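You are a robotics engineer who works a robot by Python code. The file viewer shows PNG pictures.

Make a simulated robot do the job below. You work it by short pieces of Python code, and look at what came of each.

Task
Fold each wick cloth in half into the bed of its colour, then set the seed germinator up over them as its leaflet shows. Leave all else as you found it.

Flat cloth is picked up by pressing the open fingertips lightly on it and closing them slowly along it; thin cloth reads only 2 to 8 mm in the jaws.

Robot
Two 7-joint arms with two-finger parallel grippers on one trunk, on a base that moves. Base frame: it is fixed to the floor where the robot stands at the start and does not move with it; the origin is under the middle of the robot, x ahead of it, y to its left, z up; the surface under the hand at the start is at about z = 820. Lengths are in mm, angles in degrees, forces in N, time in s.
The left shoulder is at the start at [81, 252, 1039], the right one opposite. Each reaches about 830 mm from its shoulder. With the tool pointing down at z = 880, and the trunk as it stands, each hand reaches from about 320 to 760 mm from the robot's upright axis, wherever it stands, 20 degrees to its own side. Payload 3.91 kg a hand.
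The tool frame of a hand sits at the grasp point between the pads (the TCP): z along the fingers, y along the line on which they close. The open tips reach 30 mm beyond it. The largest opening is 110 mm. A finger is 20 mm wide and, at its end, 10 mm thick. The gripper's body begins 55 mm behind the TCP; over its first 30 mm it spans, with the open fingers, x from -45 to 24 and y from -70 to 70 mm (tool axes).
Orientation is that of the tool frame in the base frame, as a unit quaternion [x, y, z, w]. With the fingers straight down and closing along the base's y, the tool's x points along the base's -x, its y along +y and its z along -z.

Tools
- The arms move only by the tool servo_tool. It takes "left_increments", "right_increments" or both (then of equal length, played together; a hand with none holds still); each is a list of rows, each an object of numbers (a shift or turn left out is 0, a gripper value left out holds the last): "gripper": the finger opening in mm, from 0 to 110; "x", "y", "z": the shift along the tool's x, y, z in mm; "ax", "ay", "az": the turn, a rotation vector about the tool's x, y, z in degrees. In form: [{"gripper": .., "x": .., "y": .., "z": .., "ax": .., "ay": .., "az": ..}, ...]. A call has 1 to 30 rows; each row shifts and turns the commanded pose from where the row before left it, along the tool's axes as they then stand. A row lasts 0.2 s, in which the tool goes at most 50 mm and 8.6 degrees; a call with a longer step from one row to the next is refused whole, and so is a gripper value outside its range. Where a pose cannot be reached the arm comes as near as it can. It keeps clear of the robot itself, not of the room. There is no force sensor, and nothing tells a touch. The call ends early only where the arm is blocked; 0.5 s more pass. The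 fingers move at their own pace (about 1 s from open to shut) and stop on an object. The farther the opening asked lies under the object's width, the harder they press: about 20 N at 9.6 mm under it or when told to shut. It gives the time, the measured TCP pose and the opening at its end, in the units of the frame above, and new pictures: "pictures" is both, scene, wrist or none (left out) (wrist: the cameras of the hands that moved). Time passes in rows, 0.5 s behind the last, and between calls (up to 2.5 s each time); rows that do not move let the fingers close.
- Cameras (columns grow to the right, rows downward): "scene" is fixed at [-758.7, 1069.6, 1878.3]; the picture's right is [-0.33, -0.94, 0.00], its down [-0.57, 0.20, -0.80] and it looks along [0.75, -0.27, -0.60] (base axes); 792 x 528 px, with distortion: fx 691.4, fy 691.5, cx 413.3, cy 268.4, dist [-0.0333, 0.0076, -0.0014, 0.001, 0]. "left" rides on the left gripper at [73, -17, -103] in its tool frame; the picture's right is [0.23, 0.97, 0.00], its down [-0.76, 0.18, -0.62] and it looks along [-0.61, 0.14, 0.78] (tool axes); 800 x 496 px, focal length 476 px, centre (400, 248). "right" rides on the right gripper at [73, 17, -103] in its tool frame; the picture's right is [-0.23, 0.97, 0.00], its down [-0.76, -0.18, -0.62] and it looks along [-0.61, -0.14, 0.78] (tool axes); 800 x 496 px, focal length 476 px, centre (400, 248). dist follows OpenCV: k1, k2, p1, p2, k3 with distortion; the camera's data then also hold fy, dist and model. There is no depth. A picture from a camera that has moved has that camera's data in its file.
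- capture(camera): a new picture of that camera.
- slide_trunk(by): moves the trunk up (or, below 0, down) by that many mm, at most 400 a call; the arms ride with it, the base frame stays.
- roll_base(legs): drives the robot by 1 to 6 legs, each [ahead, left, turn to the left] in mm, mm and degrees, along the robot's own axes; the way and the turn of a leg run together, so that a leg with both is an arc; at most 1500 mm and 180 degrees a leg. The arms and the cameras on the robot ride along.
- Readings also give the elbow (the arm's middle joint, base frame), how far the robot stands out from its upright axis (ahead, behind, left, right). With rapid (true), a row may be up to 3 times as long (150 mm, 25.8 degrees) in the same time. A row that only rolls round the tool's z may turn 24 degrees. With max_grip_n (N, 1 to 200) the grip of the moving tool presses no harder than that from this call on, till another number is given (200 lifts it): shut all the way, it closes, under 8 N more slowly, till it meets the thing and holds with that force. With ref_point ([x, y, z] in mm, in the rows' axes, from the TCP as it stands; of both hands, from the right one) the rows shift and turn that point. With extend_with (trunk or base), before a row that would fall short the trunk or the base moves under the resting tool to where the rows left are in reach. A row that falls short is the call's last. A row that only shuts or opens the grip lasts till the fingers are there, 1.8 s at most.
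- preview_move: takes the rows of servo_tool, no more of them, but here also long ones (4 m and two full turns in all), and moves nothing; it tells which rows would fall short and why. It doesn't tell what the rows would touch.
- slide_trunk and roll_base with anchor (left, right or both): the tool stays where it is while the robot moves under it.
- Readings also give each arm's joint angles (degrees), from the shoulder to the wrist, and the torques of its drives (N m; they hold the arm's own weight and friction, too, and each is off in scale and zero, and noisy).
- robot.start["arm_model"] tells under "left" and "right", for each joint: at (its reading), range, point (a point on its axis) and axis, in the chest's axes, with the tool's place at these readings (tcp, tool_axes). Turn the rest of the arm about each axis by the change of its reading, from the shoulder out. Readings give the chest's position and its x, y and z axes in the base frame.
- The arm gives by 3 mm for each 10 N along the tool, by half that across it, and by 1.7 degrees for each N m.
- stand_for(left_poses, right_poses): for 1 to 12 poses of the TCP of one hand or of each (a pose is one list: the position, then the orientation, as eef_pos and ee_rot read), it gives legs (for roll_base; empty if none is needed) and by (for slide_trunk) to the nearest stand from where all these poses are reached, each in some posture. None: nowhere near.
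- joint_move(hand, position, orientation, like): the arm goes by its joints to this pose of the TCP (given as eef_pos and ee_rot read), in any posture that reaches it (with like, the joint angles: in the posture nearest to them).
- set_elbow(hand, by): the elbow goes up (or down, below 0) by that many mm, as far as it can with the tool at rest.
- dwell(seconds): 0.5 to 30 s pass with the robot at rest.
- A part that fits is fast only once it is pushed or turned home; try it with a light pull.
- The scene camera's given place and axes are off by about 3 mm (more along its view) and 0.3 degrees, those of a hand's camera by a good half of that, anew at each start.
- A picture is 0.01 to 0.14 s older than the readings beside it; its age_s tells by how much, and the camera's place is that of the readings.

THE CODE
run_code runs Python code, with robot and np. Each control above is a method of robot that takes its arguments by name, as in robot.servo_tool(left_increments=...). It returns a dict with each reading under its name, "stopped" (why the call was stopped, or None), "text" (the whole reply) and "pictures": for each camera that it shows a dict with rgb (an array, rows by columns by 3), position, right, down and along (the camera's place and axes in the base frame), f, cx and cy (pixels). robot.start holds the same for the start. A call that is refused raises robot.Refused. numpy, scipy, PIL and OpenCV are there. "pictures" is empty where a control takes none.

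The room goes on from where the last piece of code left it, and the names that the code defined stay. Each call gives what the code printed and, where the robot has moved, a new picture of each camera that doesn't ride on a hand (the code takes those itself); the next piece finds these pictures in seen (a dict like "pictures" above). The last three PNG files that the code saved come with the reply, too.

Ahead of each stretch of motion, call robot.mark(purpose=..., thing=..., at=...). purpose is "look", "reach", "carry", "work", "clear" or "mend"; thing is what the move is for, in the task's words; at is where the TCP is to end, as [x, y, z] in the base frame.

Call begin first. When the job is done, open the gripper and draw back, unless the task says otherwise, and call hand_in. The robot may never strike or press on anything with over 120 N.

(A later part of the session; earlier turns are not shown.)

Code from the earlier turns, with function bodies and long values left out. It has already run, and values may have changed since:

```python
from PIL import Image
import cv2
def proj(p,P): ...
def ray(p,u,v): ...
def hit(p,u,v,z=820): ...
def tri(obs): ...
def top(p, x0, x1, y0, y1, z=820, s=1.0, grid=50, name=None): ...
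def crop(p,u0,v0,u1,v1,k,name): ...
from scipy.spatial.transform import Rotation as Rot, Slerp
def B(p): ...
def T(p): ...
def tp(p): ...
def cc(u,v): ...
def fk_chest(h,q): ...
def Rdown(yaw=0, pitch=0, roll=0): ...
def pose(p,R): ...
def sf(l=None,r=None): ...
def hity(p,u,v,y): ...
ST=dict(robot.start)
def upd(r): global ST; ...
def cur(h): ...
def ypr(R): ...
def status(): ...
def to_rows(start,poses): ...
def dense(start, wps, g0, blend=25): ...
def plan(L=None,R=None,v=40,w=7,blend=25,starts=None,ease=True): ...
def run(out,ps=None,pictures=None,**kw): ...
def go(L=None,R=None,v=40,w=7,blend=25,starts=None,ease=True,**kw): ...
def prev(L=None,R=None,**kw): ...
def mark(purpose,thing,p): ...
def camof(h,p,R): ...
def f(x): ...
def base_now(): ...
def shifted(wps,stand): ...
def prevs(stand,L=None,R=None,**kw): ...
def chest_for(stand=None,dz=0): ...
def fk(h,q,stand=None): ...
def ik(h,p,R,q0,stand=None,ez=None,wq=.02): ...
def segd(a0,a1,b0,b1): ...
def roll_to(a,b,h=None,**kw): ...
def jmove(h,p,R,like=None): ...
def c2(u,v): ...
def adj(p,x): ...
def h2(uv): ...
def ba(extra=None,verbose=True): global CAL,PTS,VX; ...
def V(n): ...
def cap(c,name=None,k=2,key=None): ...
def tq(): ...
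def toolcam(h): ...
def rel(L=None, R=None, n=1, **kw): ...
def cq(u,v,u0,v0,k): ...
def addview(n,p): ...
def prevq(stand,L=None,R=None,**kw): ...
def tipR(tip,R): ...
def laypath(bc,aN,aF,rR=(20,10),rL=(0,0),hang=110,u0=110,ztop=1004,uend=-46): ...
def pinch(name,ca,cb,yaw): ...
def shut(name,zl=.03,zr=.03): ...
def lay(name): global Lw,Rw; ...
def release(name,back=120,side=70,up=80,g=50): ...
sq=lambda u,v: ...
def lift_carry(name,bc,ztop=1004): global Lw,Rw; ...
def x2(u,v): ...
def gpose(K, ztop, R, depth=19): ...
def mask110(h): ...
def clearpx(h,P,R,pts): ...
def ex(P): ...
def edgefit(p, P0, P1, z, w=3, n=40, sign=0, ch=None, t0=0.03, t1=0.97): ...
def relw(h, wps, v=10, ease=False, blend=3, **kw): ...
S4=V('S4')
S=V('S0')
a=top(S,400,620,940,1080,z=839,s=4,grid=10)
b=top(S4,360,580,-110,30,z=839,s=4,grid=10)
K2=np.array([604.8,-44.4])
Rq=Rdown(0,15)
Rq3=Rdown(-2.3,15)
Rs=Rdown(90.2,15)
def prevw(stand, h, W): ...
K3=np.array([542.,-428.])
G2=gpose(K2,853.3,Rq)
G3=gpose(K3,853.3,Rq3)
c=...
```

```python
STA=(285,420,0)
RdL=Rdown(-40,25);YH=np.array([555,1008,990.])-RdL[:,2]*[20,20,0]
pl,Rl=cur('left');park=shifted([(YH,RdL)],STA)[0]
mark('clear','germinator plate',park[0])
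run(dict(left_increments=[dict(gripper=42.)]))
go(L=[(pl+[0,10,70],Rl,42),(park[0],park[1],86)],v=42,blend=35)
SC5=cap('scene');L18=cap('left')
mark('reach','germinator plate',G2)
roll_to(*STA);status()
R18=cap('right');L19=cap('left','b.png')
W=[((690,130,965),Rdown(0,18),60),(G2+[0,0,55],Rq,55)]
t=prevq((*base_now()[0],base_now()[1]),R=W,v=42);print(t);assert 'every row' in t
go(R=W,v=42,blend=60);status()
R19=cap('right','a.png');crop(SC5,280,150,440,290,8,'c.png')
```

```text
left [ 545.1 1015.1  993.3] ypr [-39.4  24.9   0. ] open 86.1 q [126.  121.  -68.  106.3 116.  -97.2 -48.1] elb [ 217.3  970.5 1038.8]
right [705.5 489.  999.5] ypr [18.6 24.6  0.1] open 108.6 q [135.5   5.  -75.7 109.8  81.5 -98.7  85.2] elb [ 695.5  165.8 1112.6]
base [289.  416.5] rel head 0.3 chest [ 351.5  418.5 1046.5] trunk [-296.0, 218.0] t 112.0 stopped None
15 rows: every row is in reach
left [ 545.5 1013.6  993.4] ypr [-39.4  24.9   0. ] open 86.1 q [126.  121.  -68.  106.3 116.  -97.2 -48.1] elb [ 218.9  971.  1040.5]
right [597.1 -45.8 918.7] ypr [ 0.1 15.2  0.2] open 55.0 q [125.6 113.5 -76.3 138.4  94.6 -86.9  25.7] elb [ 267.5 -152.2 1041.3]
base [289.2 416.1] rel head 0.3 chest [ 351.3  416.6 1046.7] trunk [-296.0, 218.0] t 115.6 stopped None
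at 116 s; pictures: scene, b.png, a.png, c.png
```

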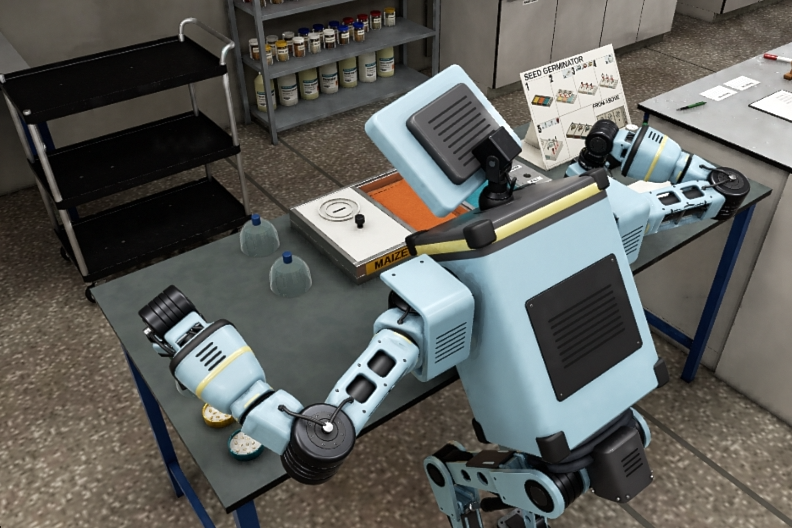

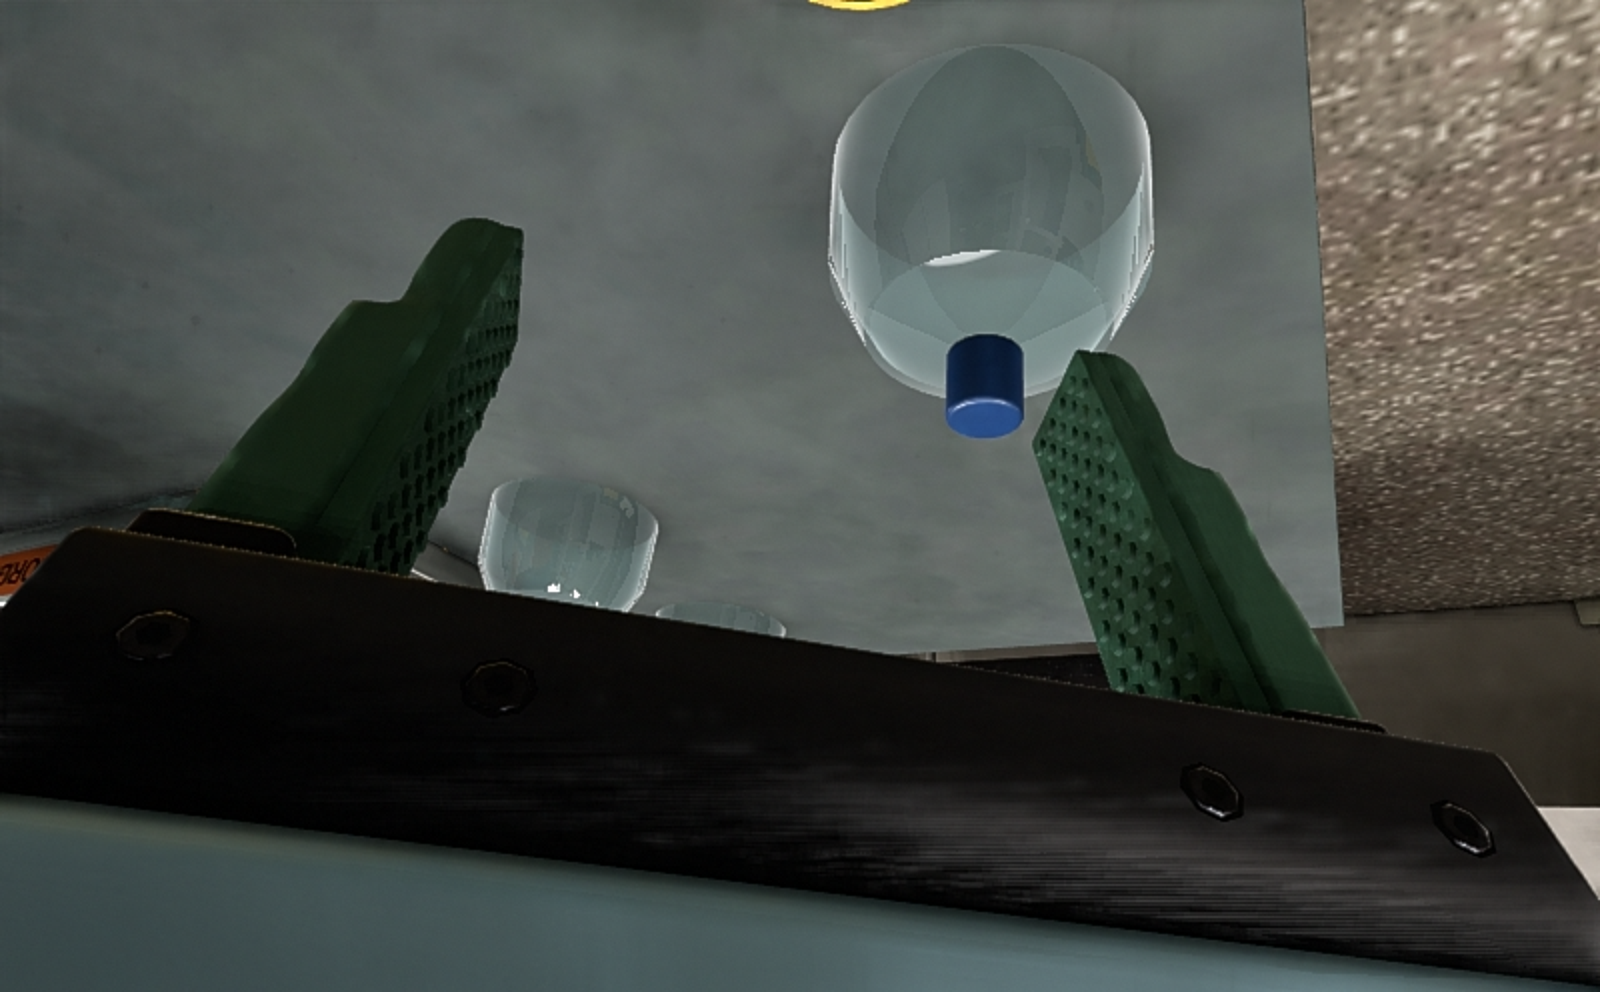

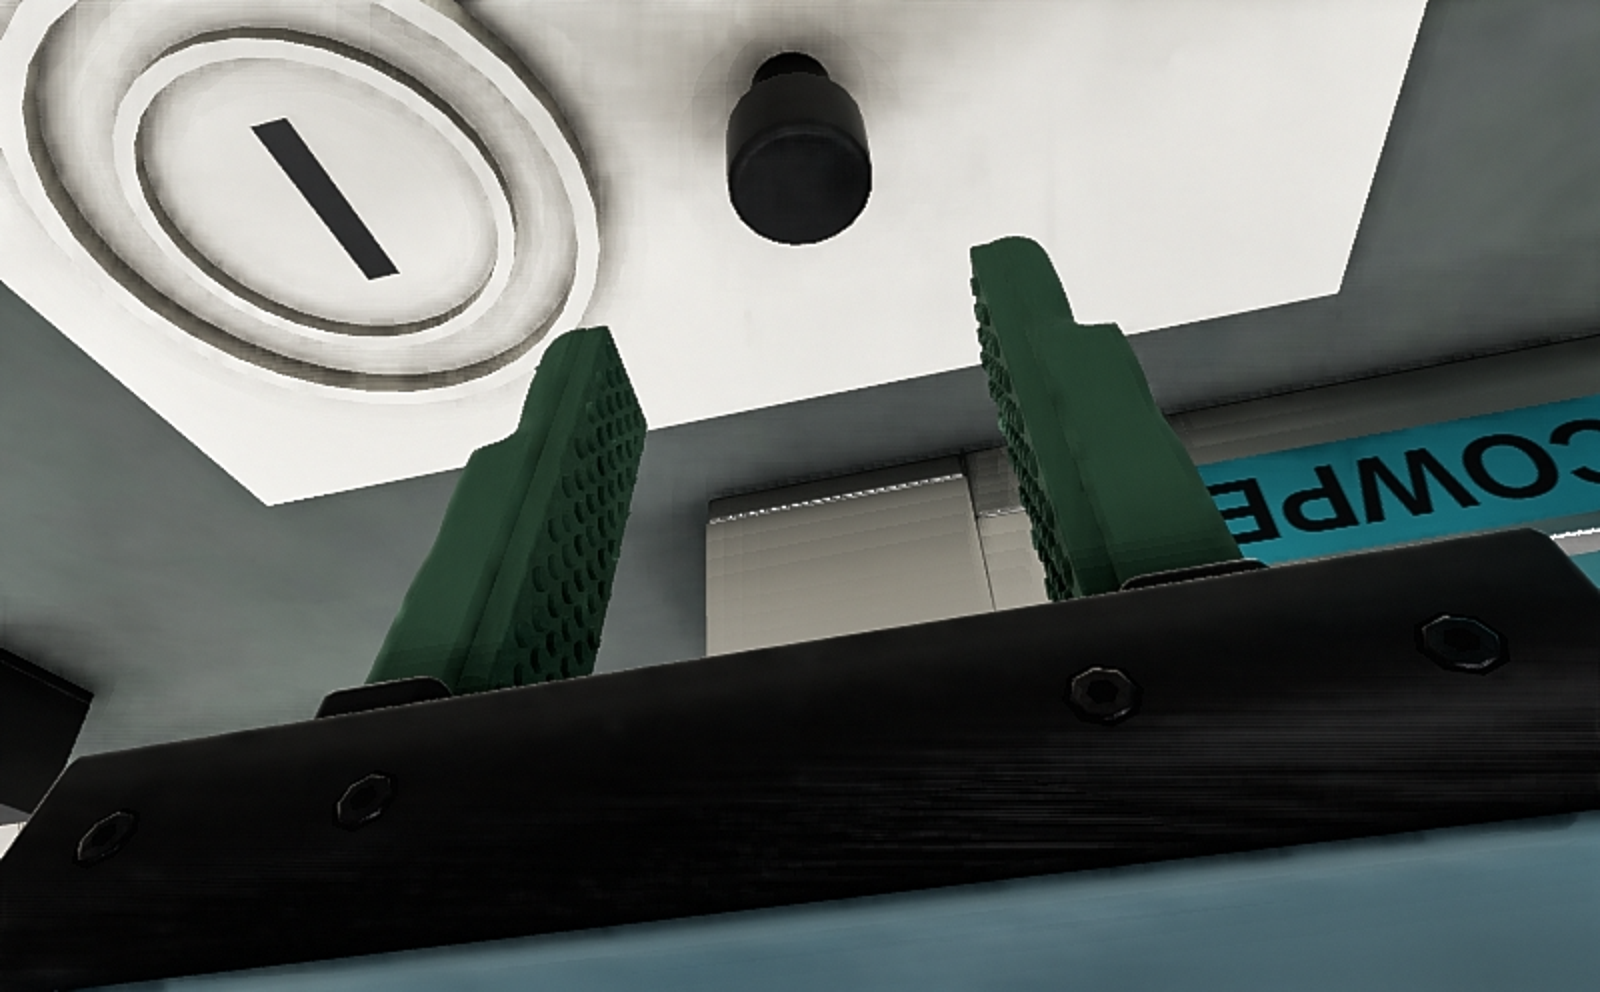

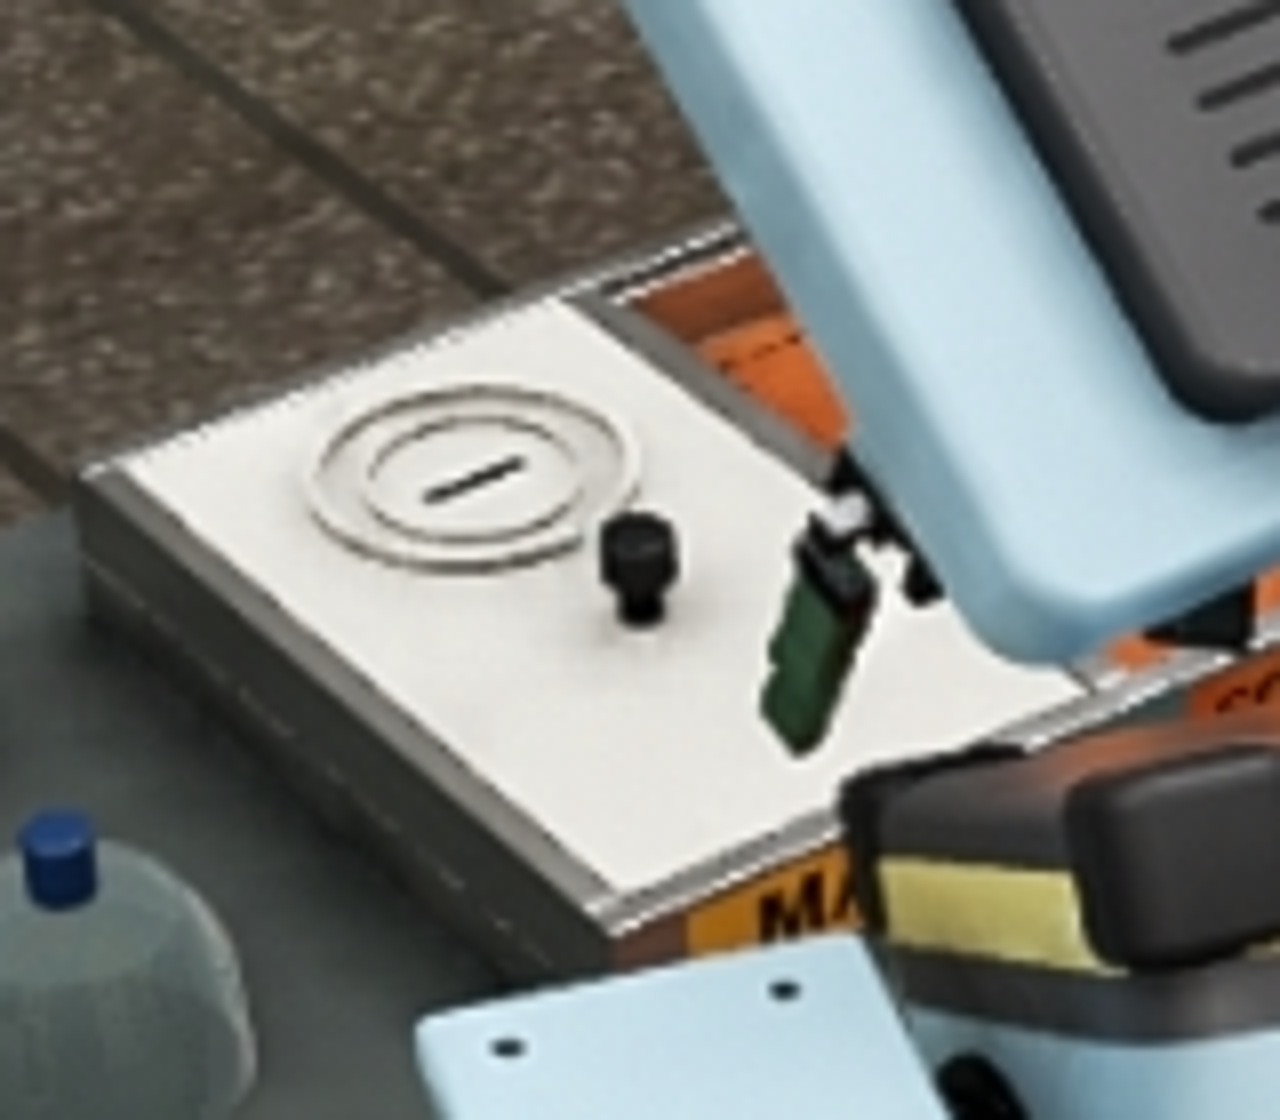

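```python
def plate_meas(p,ringc,plainc,knob,zt=824.1):
    A=hit(p,*h2(ringc),zt);Bq=hit(p,*h2(plainc),zt);k=hit(p,*h2(knob),zt+29.2)
    d=A-Bq;L=np.linalg.norm(d);yaw=np.degrees(np.arctan2(d[1],d[0]))
    print('corners',A,Bq,'len',round(L,1),'yaw',round(yaw,2),'knob',k)
    return k[:2],yaw
K2,y2=plate_meas(R19,(270,505),(1339,293),(800,183))
Rq=Rdown(y2+90,15);G2=gpose(K2,853.3,Rq)
go(R=[(G2+[0,0,22],Rq,46),(G2,Rq,42)],v=18)
run(dict(right_increments=[dict(gripper=0.)]))
status();tq()
R20=cap('right','a.png')
```

```text
corners [ 691.1 -220.8  824.1] [690.4  77.8 824.1] len 298.7 yaw -89.86 knob [603.6 -42.9 853.3]
left [ 545.5 1013.6  993.4] ypr [-39.4  24.9   0. ] open 86.1 q [126.  120.9 -67.5 106.2 116.1 -97.6 -48. ] elb [ 220.2  966.8 1038.4]
right [603.  -42.1 863.5] ypr [ 0.1 15.  -0.3] open 25.2 q [121.5 113.8 -85.1 140.   85.7 -77.8  27.1] elb [ 263.1 -152.1 1039.5]
base [289.2 416.1] rel head 0.3 chest [ 351.6  417.1 1043.9] trunk [-296.0, 218.0] t 118.0 stopped None
left tq [-1.94, -0.12, 10.45, -0.34, 0.38, 0.46, 0.03]
right tq [0.77, 1.17, 6.29, -0.4, -0.13, 0.46, 0.23]
at 118 s; pictures: scene, a.png
```

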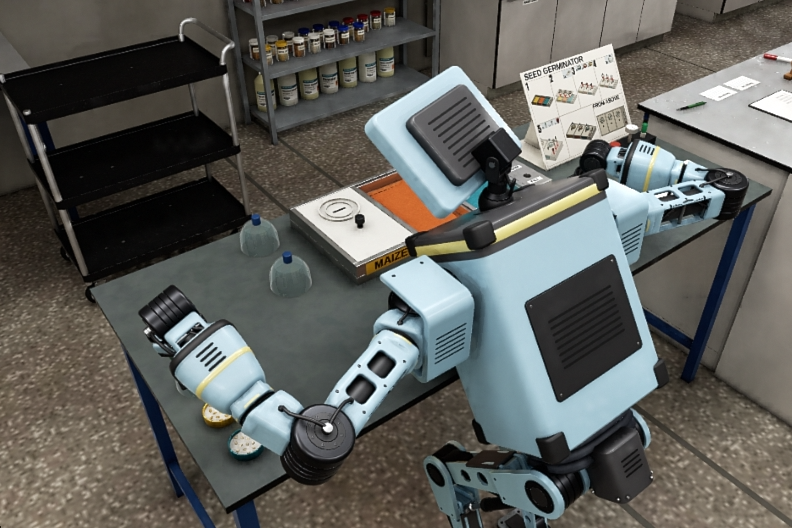

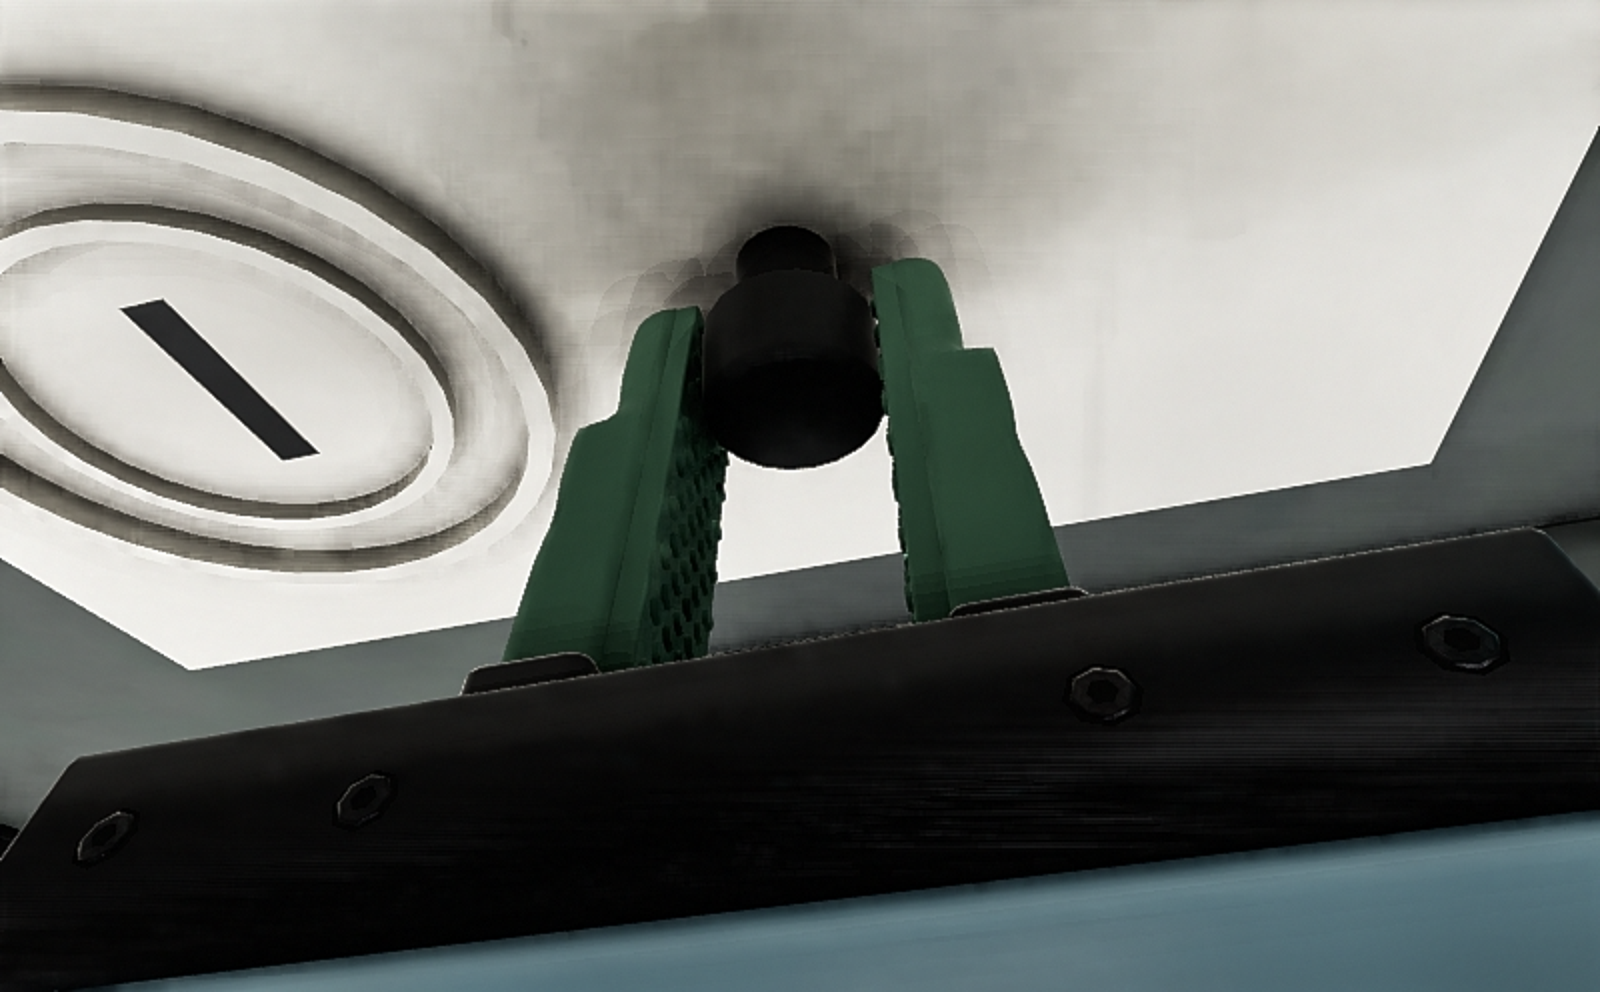

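```python
def plate_in_cam(p,ringc,plainc,side):
    # plate lies level; scale fixed by its 302 mm length. side=+1: the seen long edge is to the left of the ring direction
    A=hit(p,*h2(ringc),824.1);Bq=hit(p,*h2(plainc),824.1);k=302/np.linalg.norm(A-Bq)
    A=p['position']+(A-p['position'])*k;Bq=p['position']+(Bq-p['position'])*k
    x=(A-Bq)/302;y=np.cross([0,0,1],x);c=(A+Bq)/2-side*88*y
    M=np.stack([p['right'],p['down'],p['along']],1)
    print('plate centre',c,'yaw',round(np.degrees(np.arctan2(x[1],x[0])),2))
    return np.linalg.solve(M,c-p['position']),np.linalg.solve(M,x),np.linalg.solve(M,y),c
def plate_now(p,pc):
    M=np.stack([p['right'],p['down'],p['along']],1);c=p['position']+M@pc[0];x=M@pc[1];y=M@pc[2]
    return c,np.degrees(np.arctan2(x[1],x[0])),np.degrees(np.arcsin([x[2],y[2]]))
PC2=plate_in_cam(R20,(190,670),(1432,463),1)
def seat_pose(h,p,pc,cb,ca,yaw=.25):
    c,y,_=plate_now(p,pc);P,R=cur(h);Rz=Rot.from_euler('z',yaw-y,degrees=True).as_matrix()
    return np.array([ca,cb,879.2])+Rz@(P-c),Rz@R
SP,SR=seat_pose('right',R20,PC2,274.9,894.0);print(SP,ypr(SR))
P,R=cur('right')
W=[(P+[0,0,95],R),((850,250,962),Rdown(ypr(SR)[0]-4,15)),(SP+[0,0,28],SR),(SP+[0,0,11],SR)]
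t=prevq((*base_now()[0],base_now()[1]),R=W,v=32,w=6.5,blend=30);print(t);assert 'every row' in t
mark('carry','germinator plate',SP)
go(R=W,v=32,w=6.5,blend=30);status();tq()
R21=cap('right','a.png');print(plate_now(R21,PC2))
```

```text
plate centre [604.1 -72.2 824.6] yaw -89.82
[863.9 273.7 918.1] [90.1 15.  -0.3]
20 rows: every row is in reach
left [ 545.7 1013.4  993.5] ypr [-39.4  24.9   0. ] open 86.1 q [125.7 121.2 -68.9 106.6 115.8 -96.5 -48.4] elb [ 216.9  965.7 1044.3]
right [861.7 272.1 928.5] ypr [89.9 15.2 -0.2] open 25.2 q [121.5  34.9 -74.6  88.5  96.8 -91.8 -35.2] elb [ 658.4    1.7 1040.2]
base [289.2 416.1] rel head 0.3 chest [ 351.2  417.  1051.5] trunk [-300.0, 214.0] t 122.5 stopped None
left tq [-1.59, -0.08, 10.36, -0.41, 0.37, 0.53, 0.02]
right tq [19.68, 1.31, 8.61, 0.63, 0.07, 0.71, 0.25]
(array([892. , 274.3, 889.7]), np.float64(0.03397918288081868), array([-0.1,  0.3]))
at 122 s; pictures: scene, a.png
```

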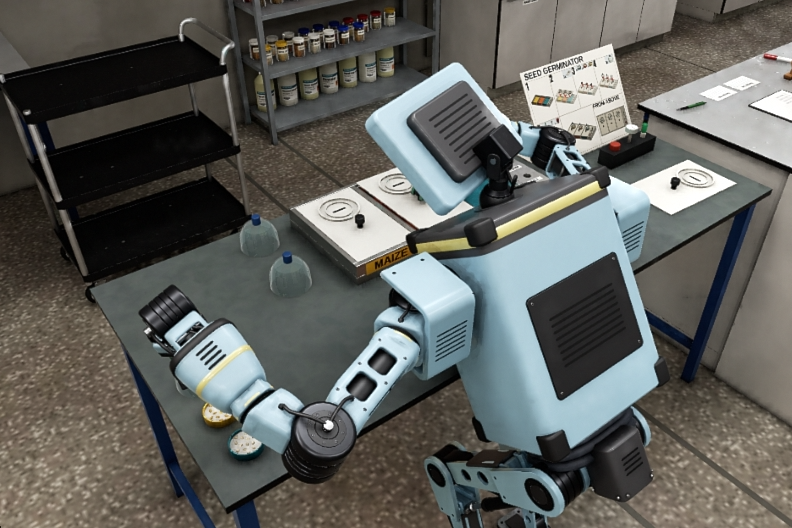

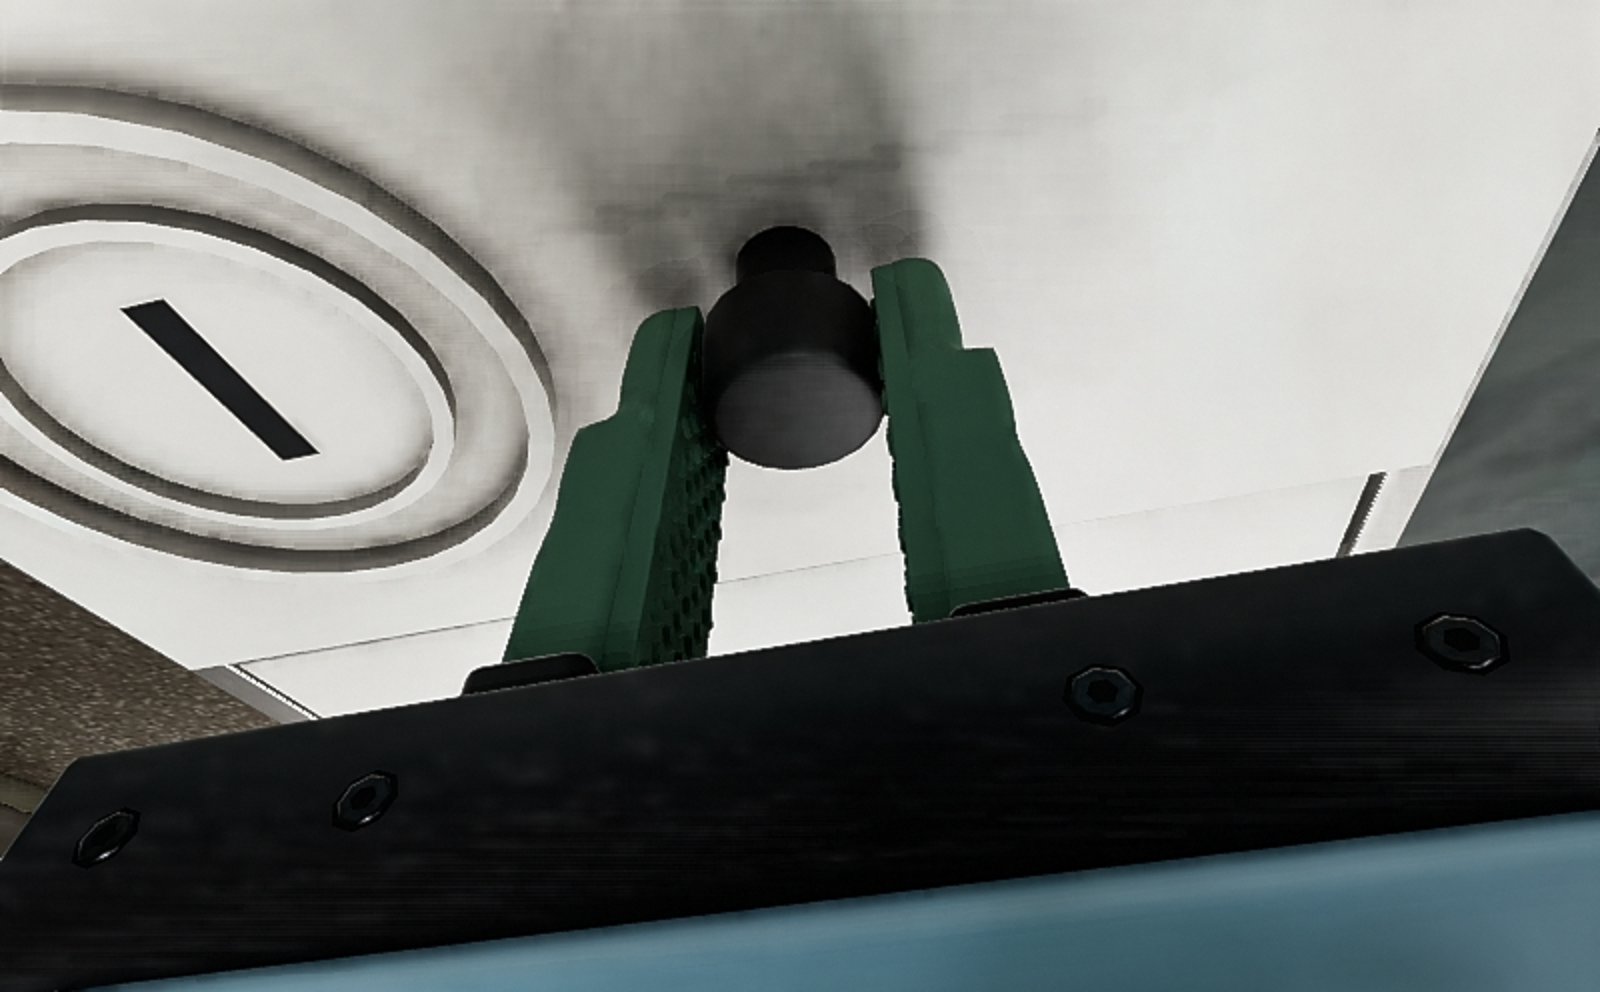

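```python
def hoverview(p,bc,name='a.png'):
    a=top(p,715,765,bc+70,bc+150,z=880.3,s=10,grid=5);b=top(p,1020,1070,bc+70,bc+150,z=880.3,s=10,grid=5)
    c=top(p,715,1070,bc+50,bc+150,z=880.3,s=1000/355,grid=0)
    Image.fromarray(np.hstack([np.vstack([b,a]),cv2.resize(c,(c.shape[1],1000))])).save(name)
    print('cam',p['position'])
hoverview(R21,275)
print(hit(R21,*h2((190,670)),880.3),hit(R21,*h2((1432,463)),880.3))
```

```text
cam [ 844.7  174.9 1009.3]
[1058.8  377.4  880.3] [731.9 378.4 880.3]
at 122 s; pictures: a.png
```

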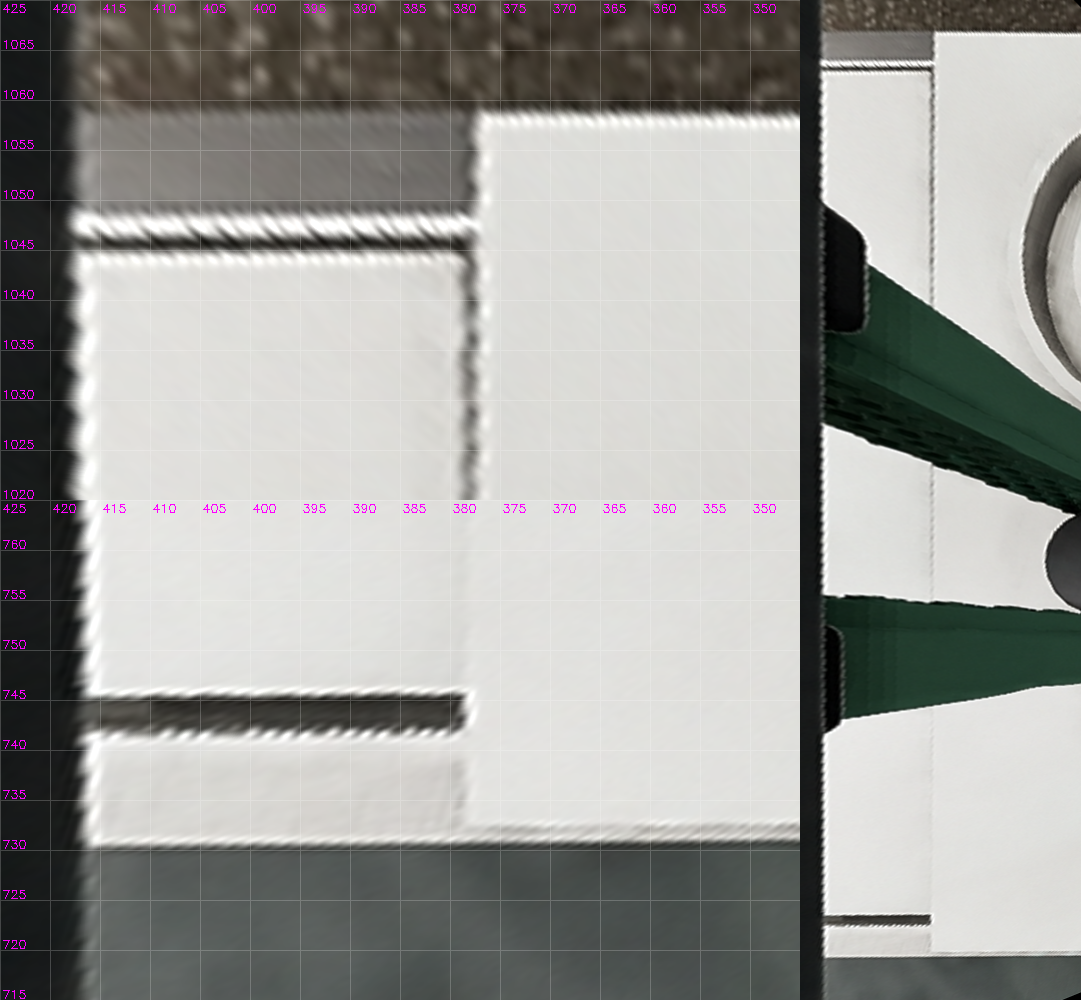

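```python
relw('right',[((3.4,1.5,-4.2),.3)],v=6)
status()
R22=cap('right','b.png');print(plate_now(R22,PC2));hoverview(R22,275)
print(hit(R22,*h2((190,670)),880.3),hit(R22,*h2((1432,463)),880.3))
top(R18,715,1070,170,590,z=880.3,s=3,grid=10,name='c.png');
```

```text
left [ 545.7 1013.5  993.4] ypr [-39.4  24.9   0. ] open 86.1 q [125.7 121.2 -68.9 106.6 115.8 -96.5 -48.4] elb [ 216.9  965.7 1044.3]
right [866.5 274.2 923.7] ypr [90.5 14.9 -0.3] open 25.2 q [121.4  34.2 -74.9  87.5  96.2 -91.6 -36.3] elb [ 664.7    3.8 1040.5]
base [289.2 416.1] rel head 0.3 chest [ 351.3  417.  1051.4] trunk [-300.0, 214.0] t 123.1 stopped None
(array([896.8, 274.2, 887. ]), np.float64(0.5325349378288814), array([ 0.1, -0.1]))
cam [ 849.8  175.3 1007.1]
[1058.4  374.5  880.3] [739.6 370.4 880.3]
at 123 s; pictures: scene, b.png, a.png, c.png
```

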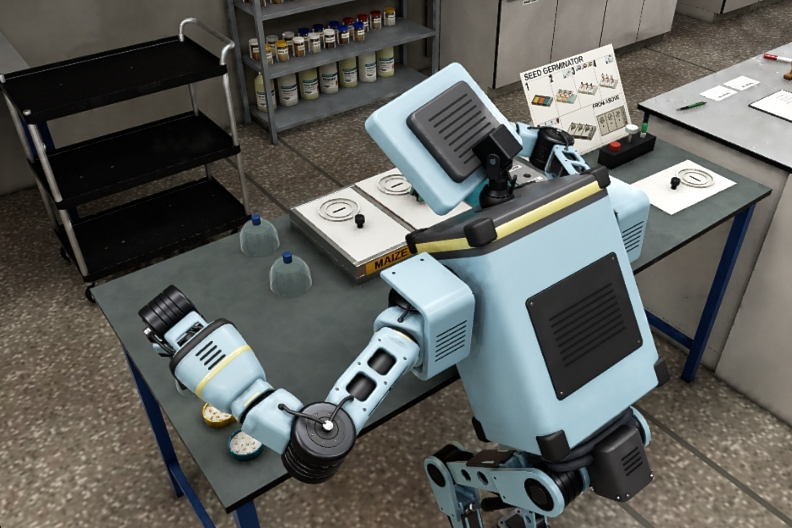

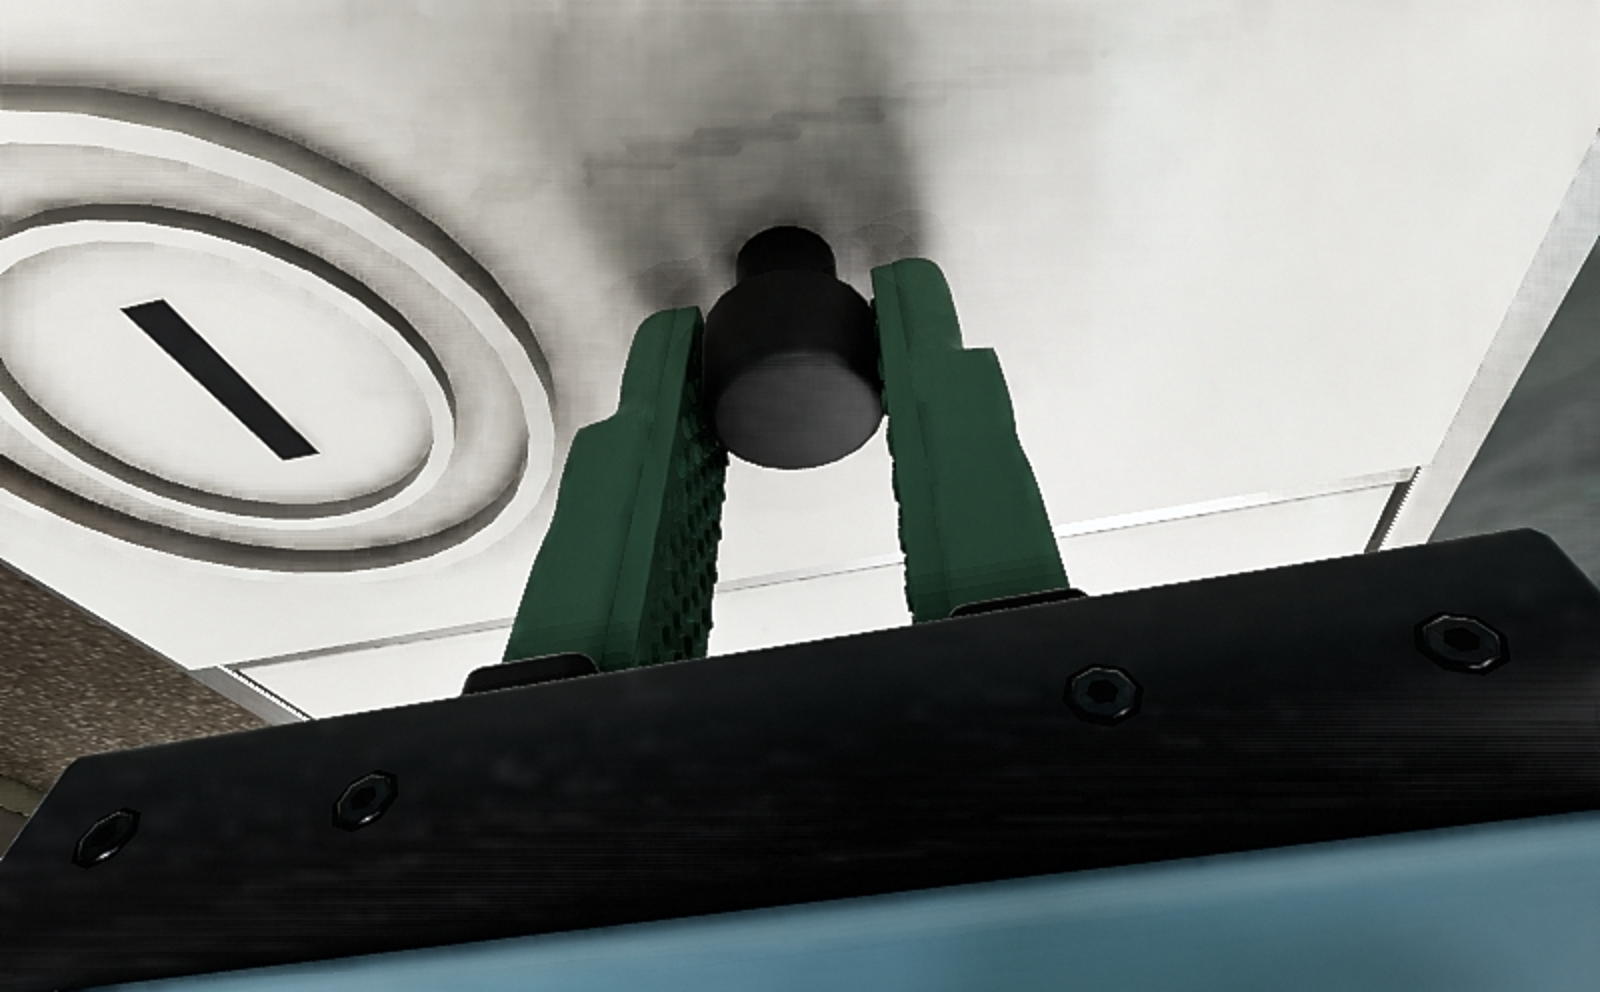

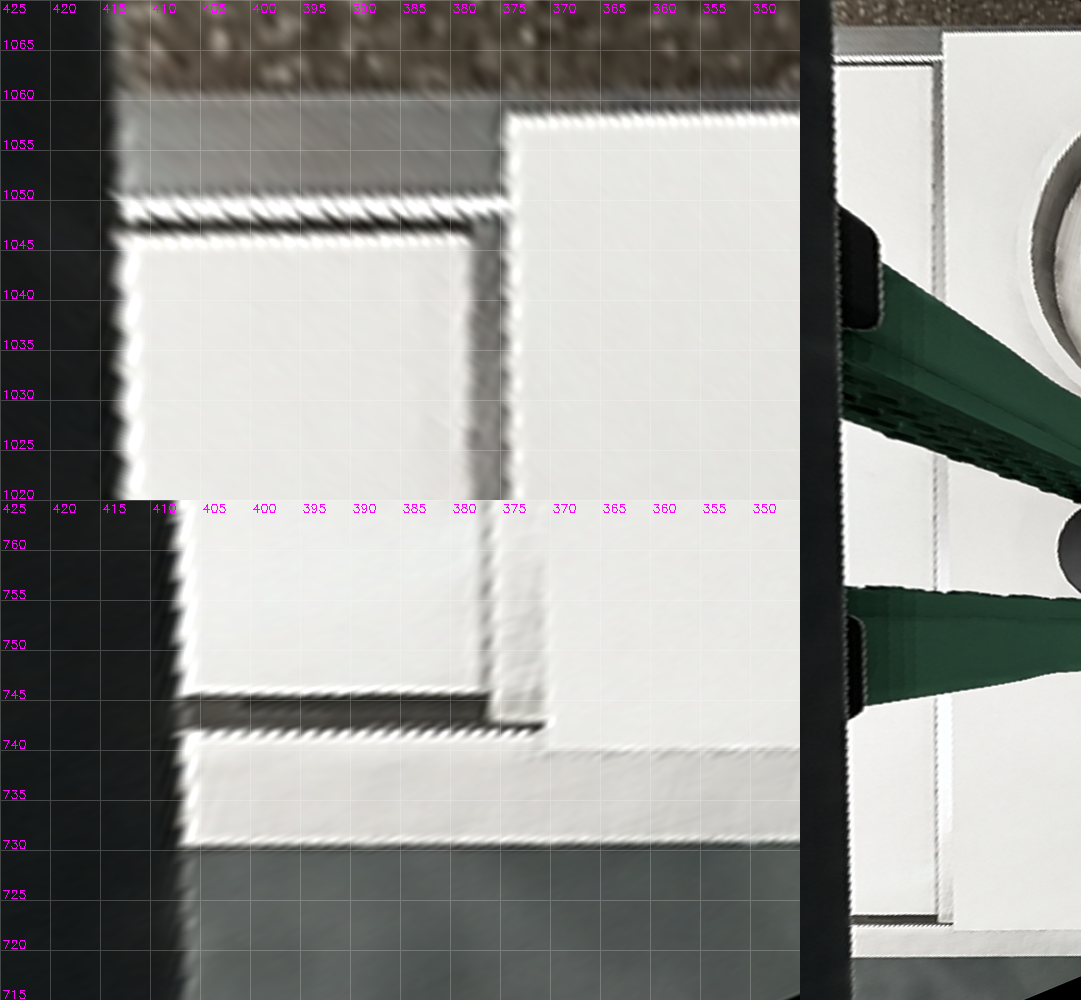

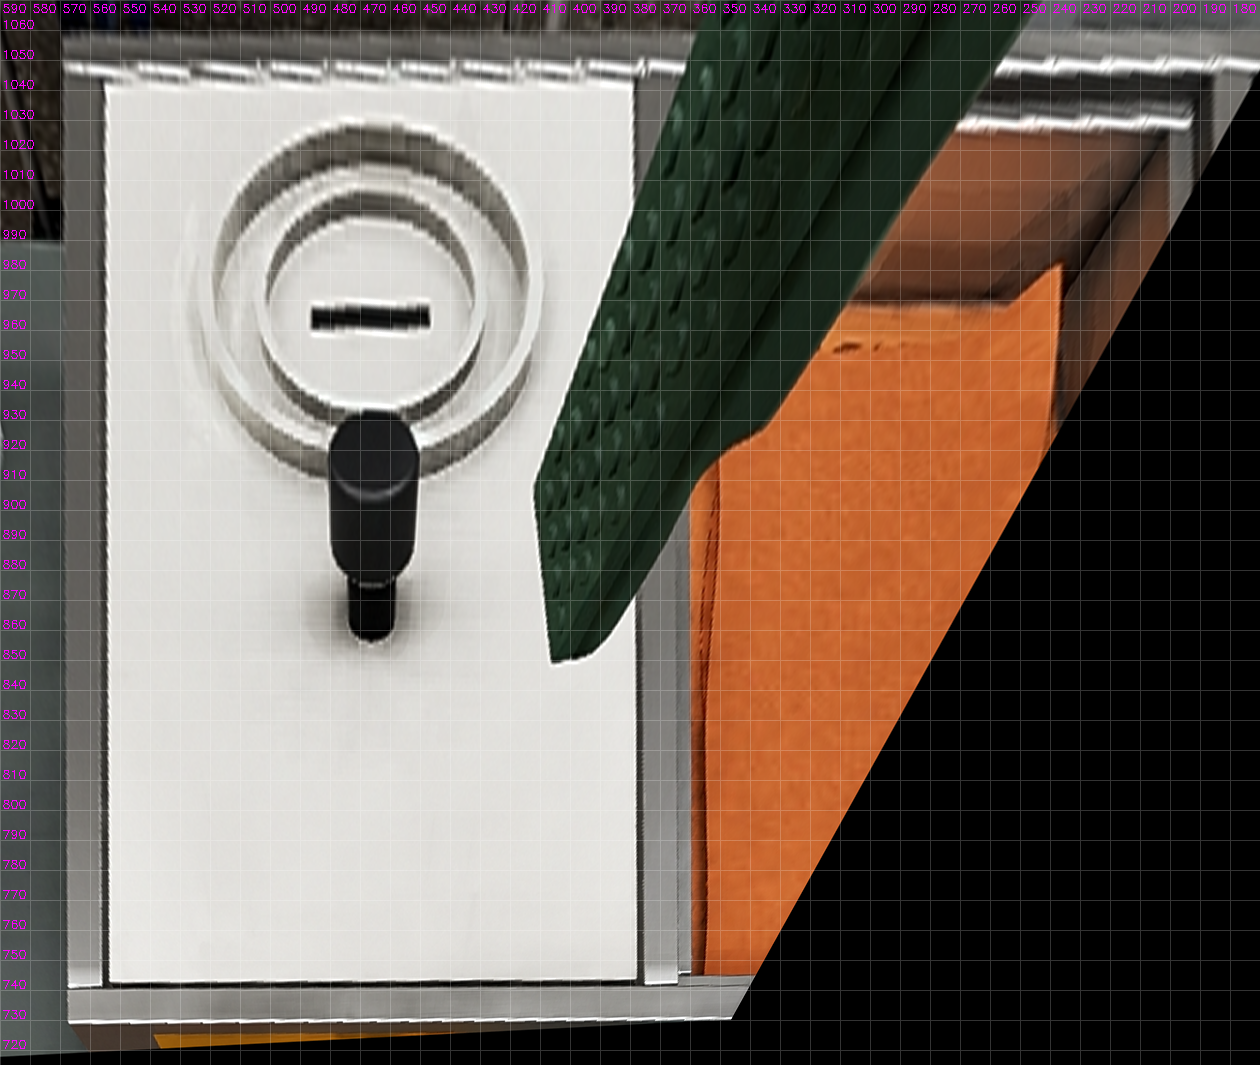

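```python
relw('right',[((-1.3,.6,-1.8),-.25),((-1.3,.6,-8.8),-.25)],v=3.2,blend=1)
status();tq()
R23=cap('right','a.png')
```

```text
left [ 545.6 1013.6  993.4] ypr [-39.4  24.9   0. ] open 86.1 q [125.7 121.2 -68.9 106.6 115.8 -96.4 -48.4] elb [ 216.9  965.7 1044.3]
right [864.1 275.1 917.3] ypr [90.5 14.9 -0.3] open 25.2 q [120.6  34.3 -75.   88.   95.7 -91.  -35.9] elb [ 660.2    3.  1033.3]
base [289.2 416.1] rel head 0.3 chest [ 351.1  417.1 1051.5] trunk [-300.0, 214.0] t 123.9 stopped None
left tq [-1.96, -0.11, 10.31, -0.26, 0.39, 0.52, 0.03]
right tq [17.88, 0.28, 7.46, 1.01, 0.23, 0.36, 0.22]
at 124 s; pictures: scene, a.png
```

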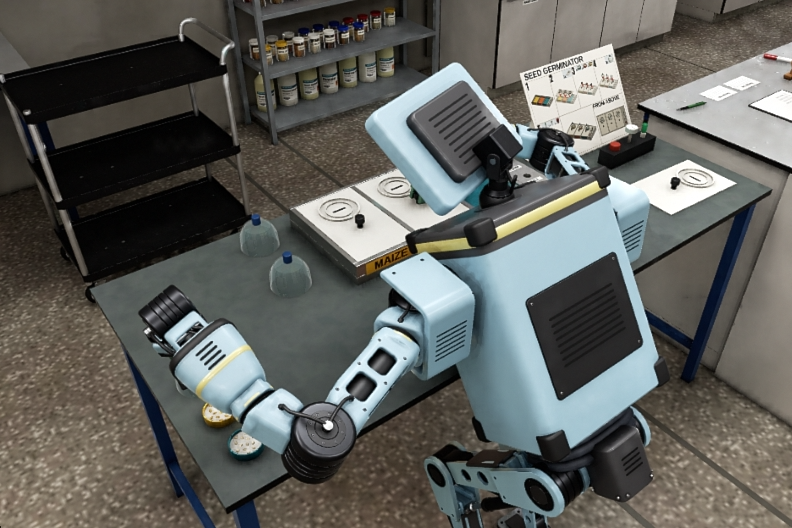

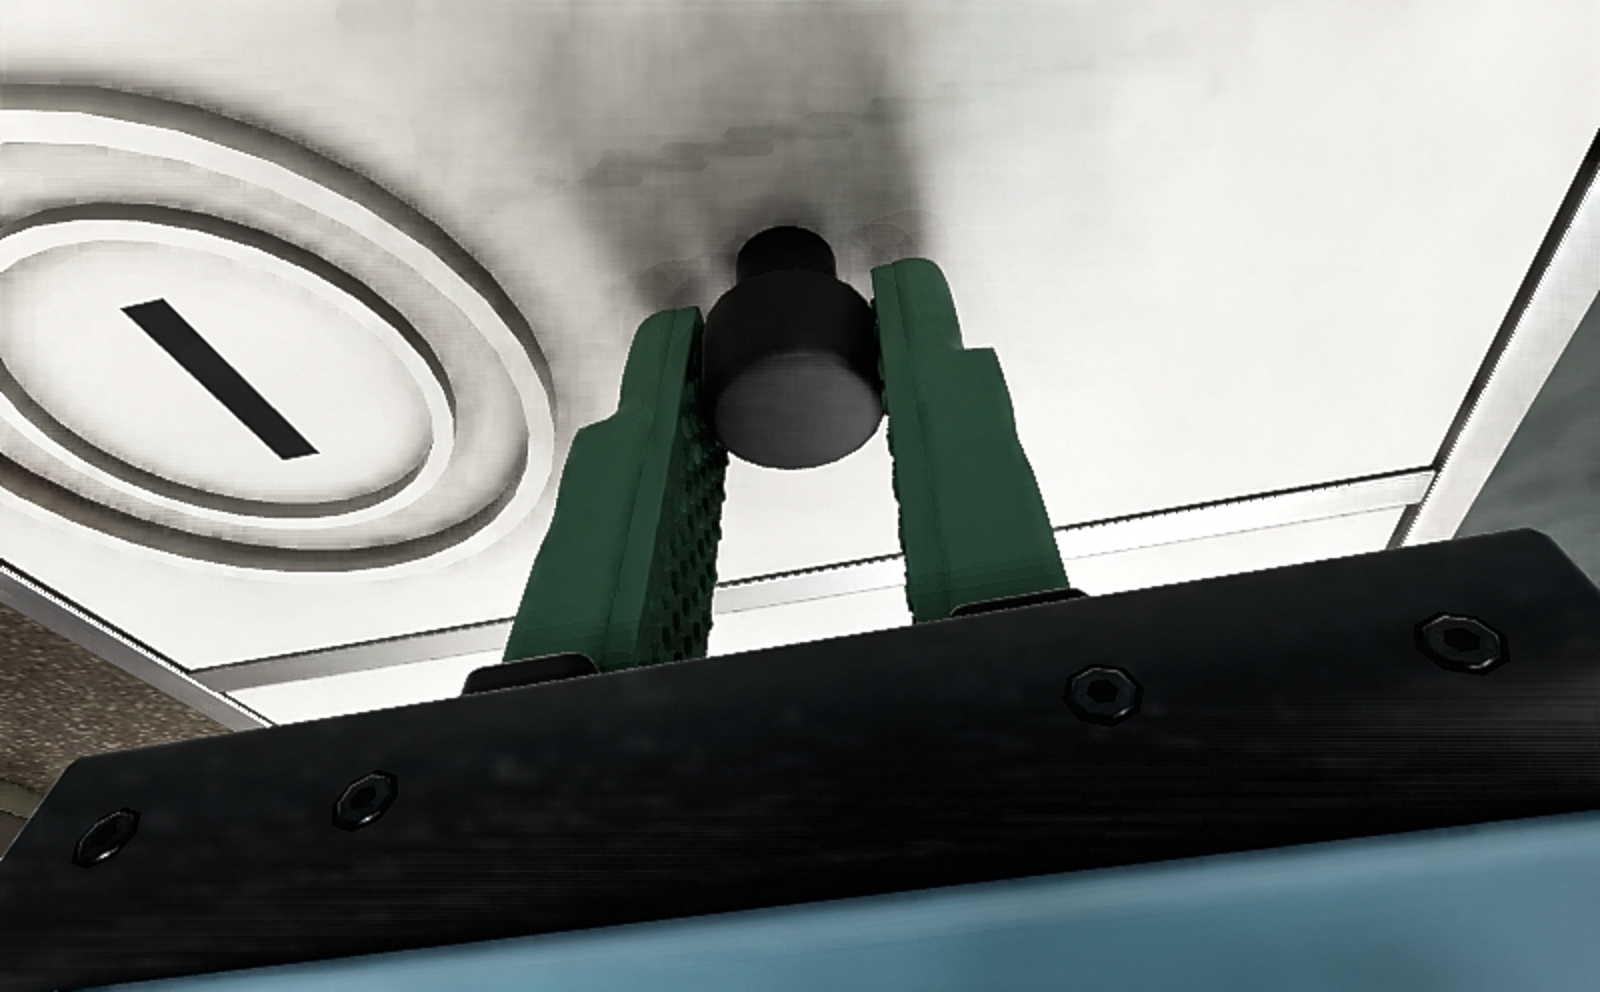

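```python
print(plate_now(R23,PC2))
P,R=cur('right')
mark('clear','germinator plate',P+[0,-10,60])
run(dict(right_increments=[dict(gripper=42.)]))
W=[(P+[0,-10,60],R,42),((600,-300,965),Rdown(12,15),55),(G3+[0,0,55],Rq3,55)]
t=prevq((*base_now()[0],base_now()[1]),R=W,v=42,blend=35);print(t);assert 'every row' in t
mark('reach','germinator plate',G3)
go(R=W,v=42,blend=35);status()
R24=cap('right','a.png')
```

```text
(array([895.1, 276.5, 880.4]), np.float64(0.4781376795287424), array([ 0.1, -0.2]))
22 rows: every row is in reach
left [ 545.5 1013.6  993.4] ypr [-39.4  24.9   0. ] open 86.1 q [125.8 121.2 -69.1 106.7 115.7 -96.3 -48.4] elb [ 214.5  966.3 1046.8]
right [ 534.7 -427.4  917.5] ypr [-2.3 14.9  0.4] open 54.2 q [123.3 102.4 -76.   49.7  92.8 -91.3 -49.7] elb [ 330.1 -167.2 1049.5]
base [289.2 416.1] rel head 0.3 chest [ 351.4  417.9 1052.1] trunk [-300.0, 214.0] t 129.4 stopped None
at 129 s; pictures: scene, a.png
```

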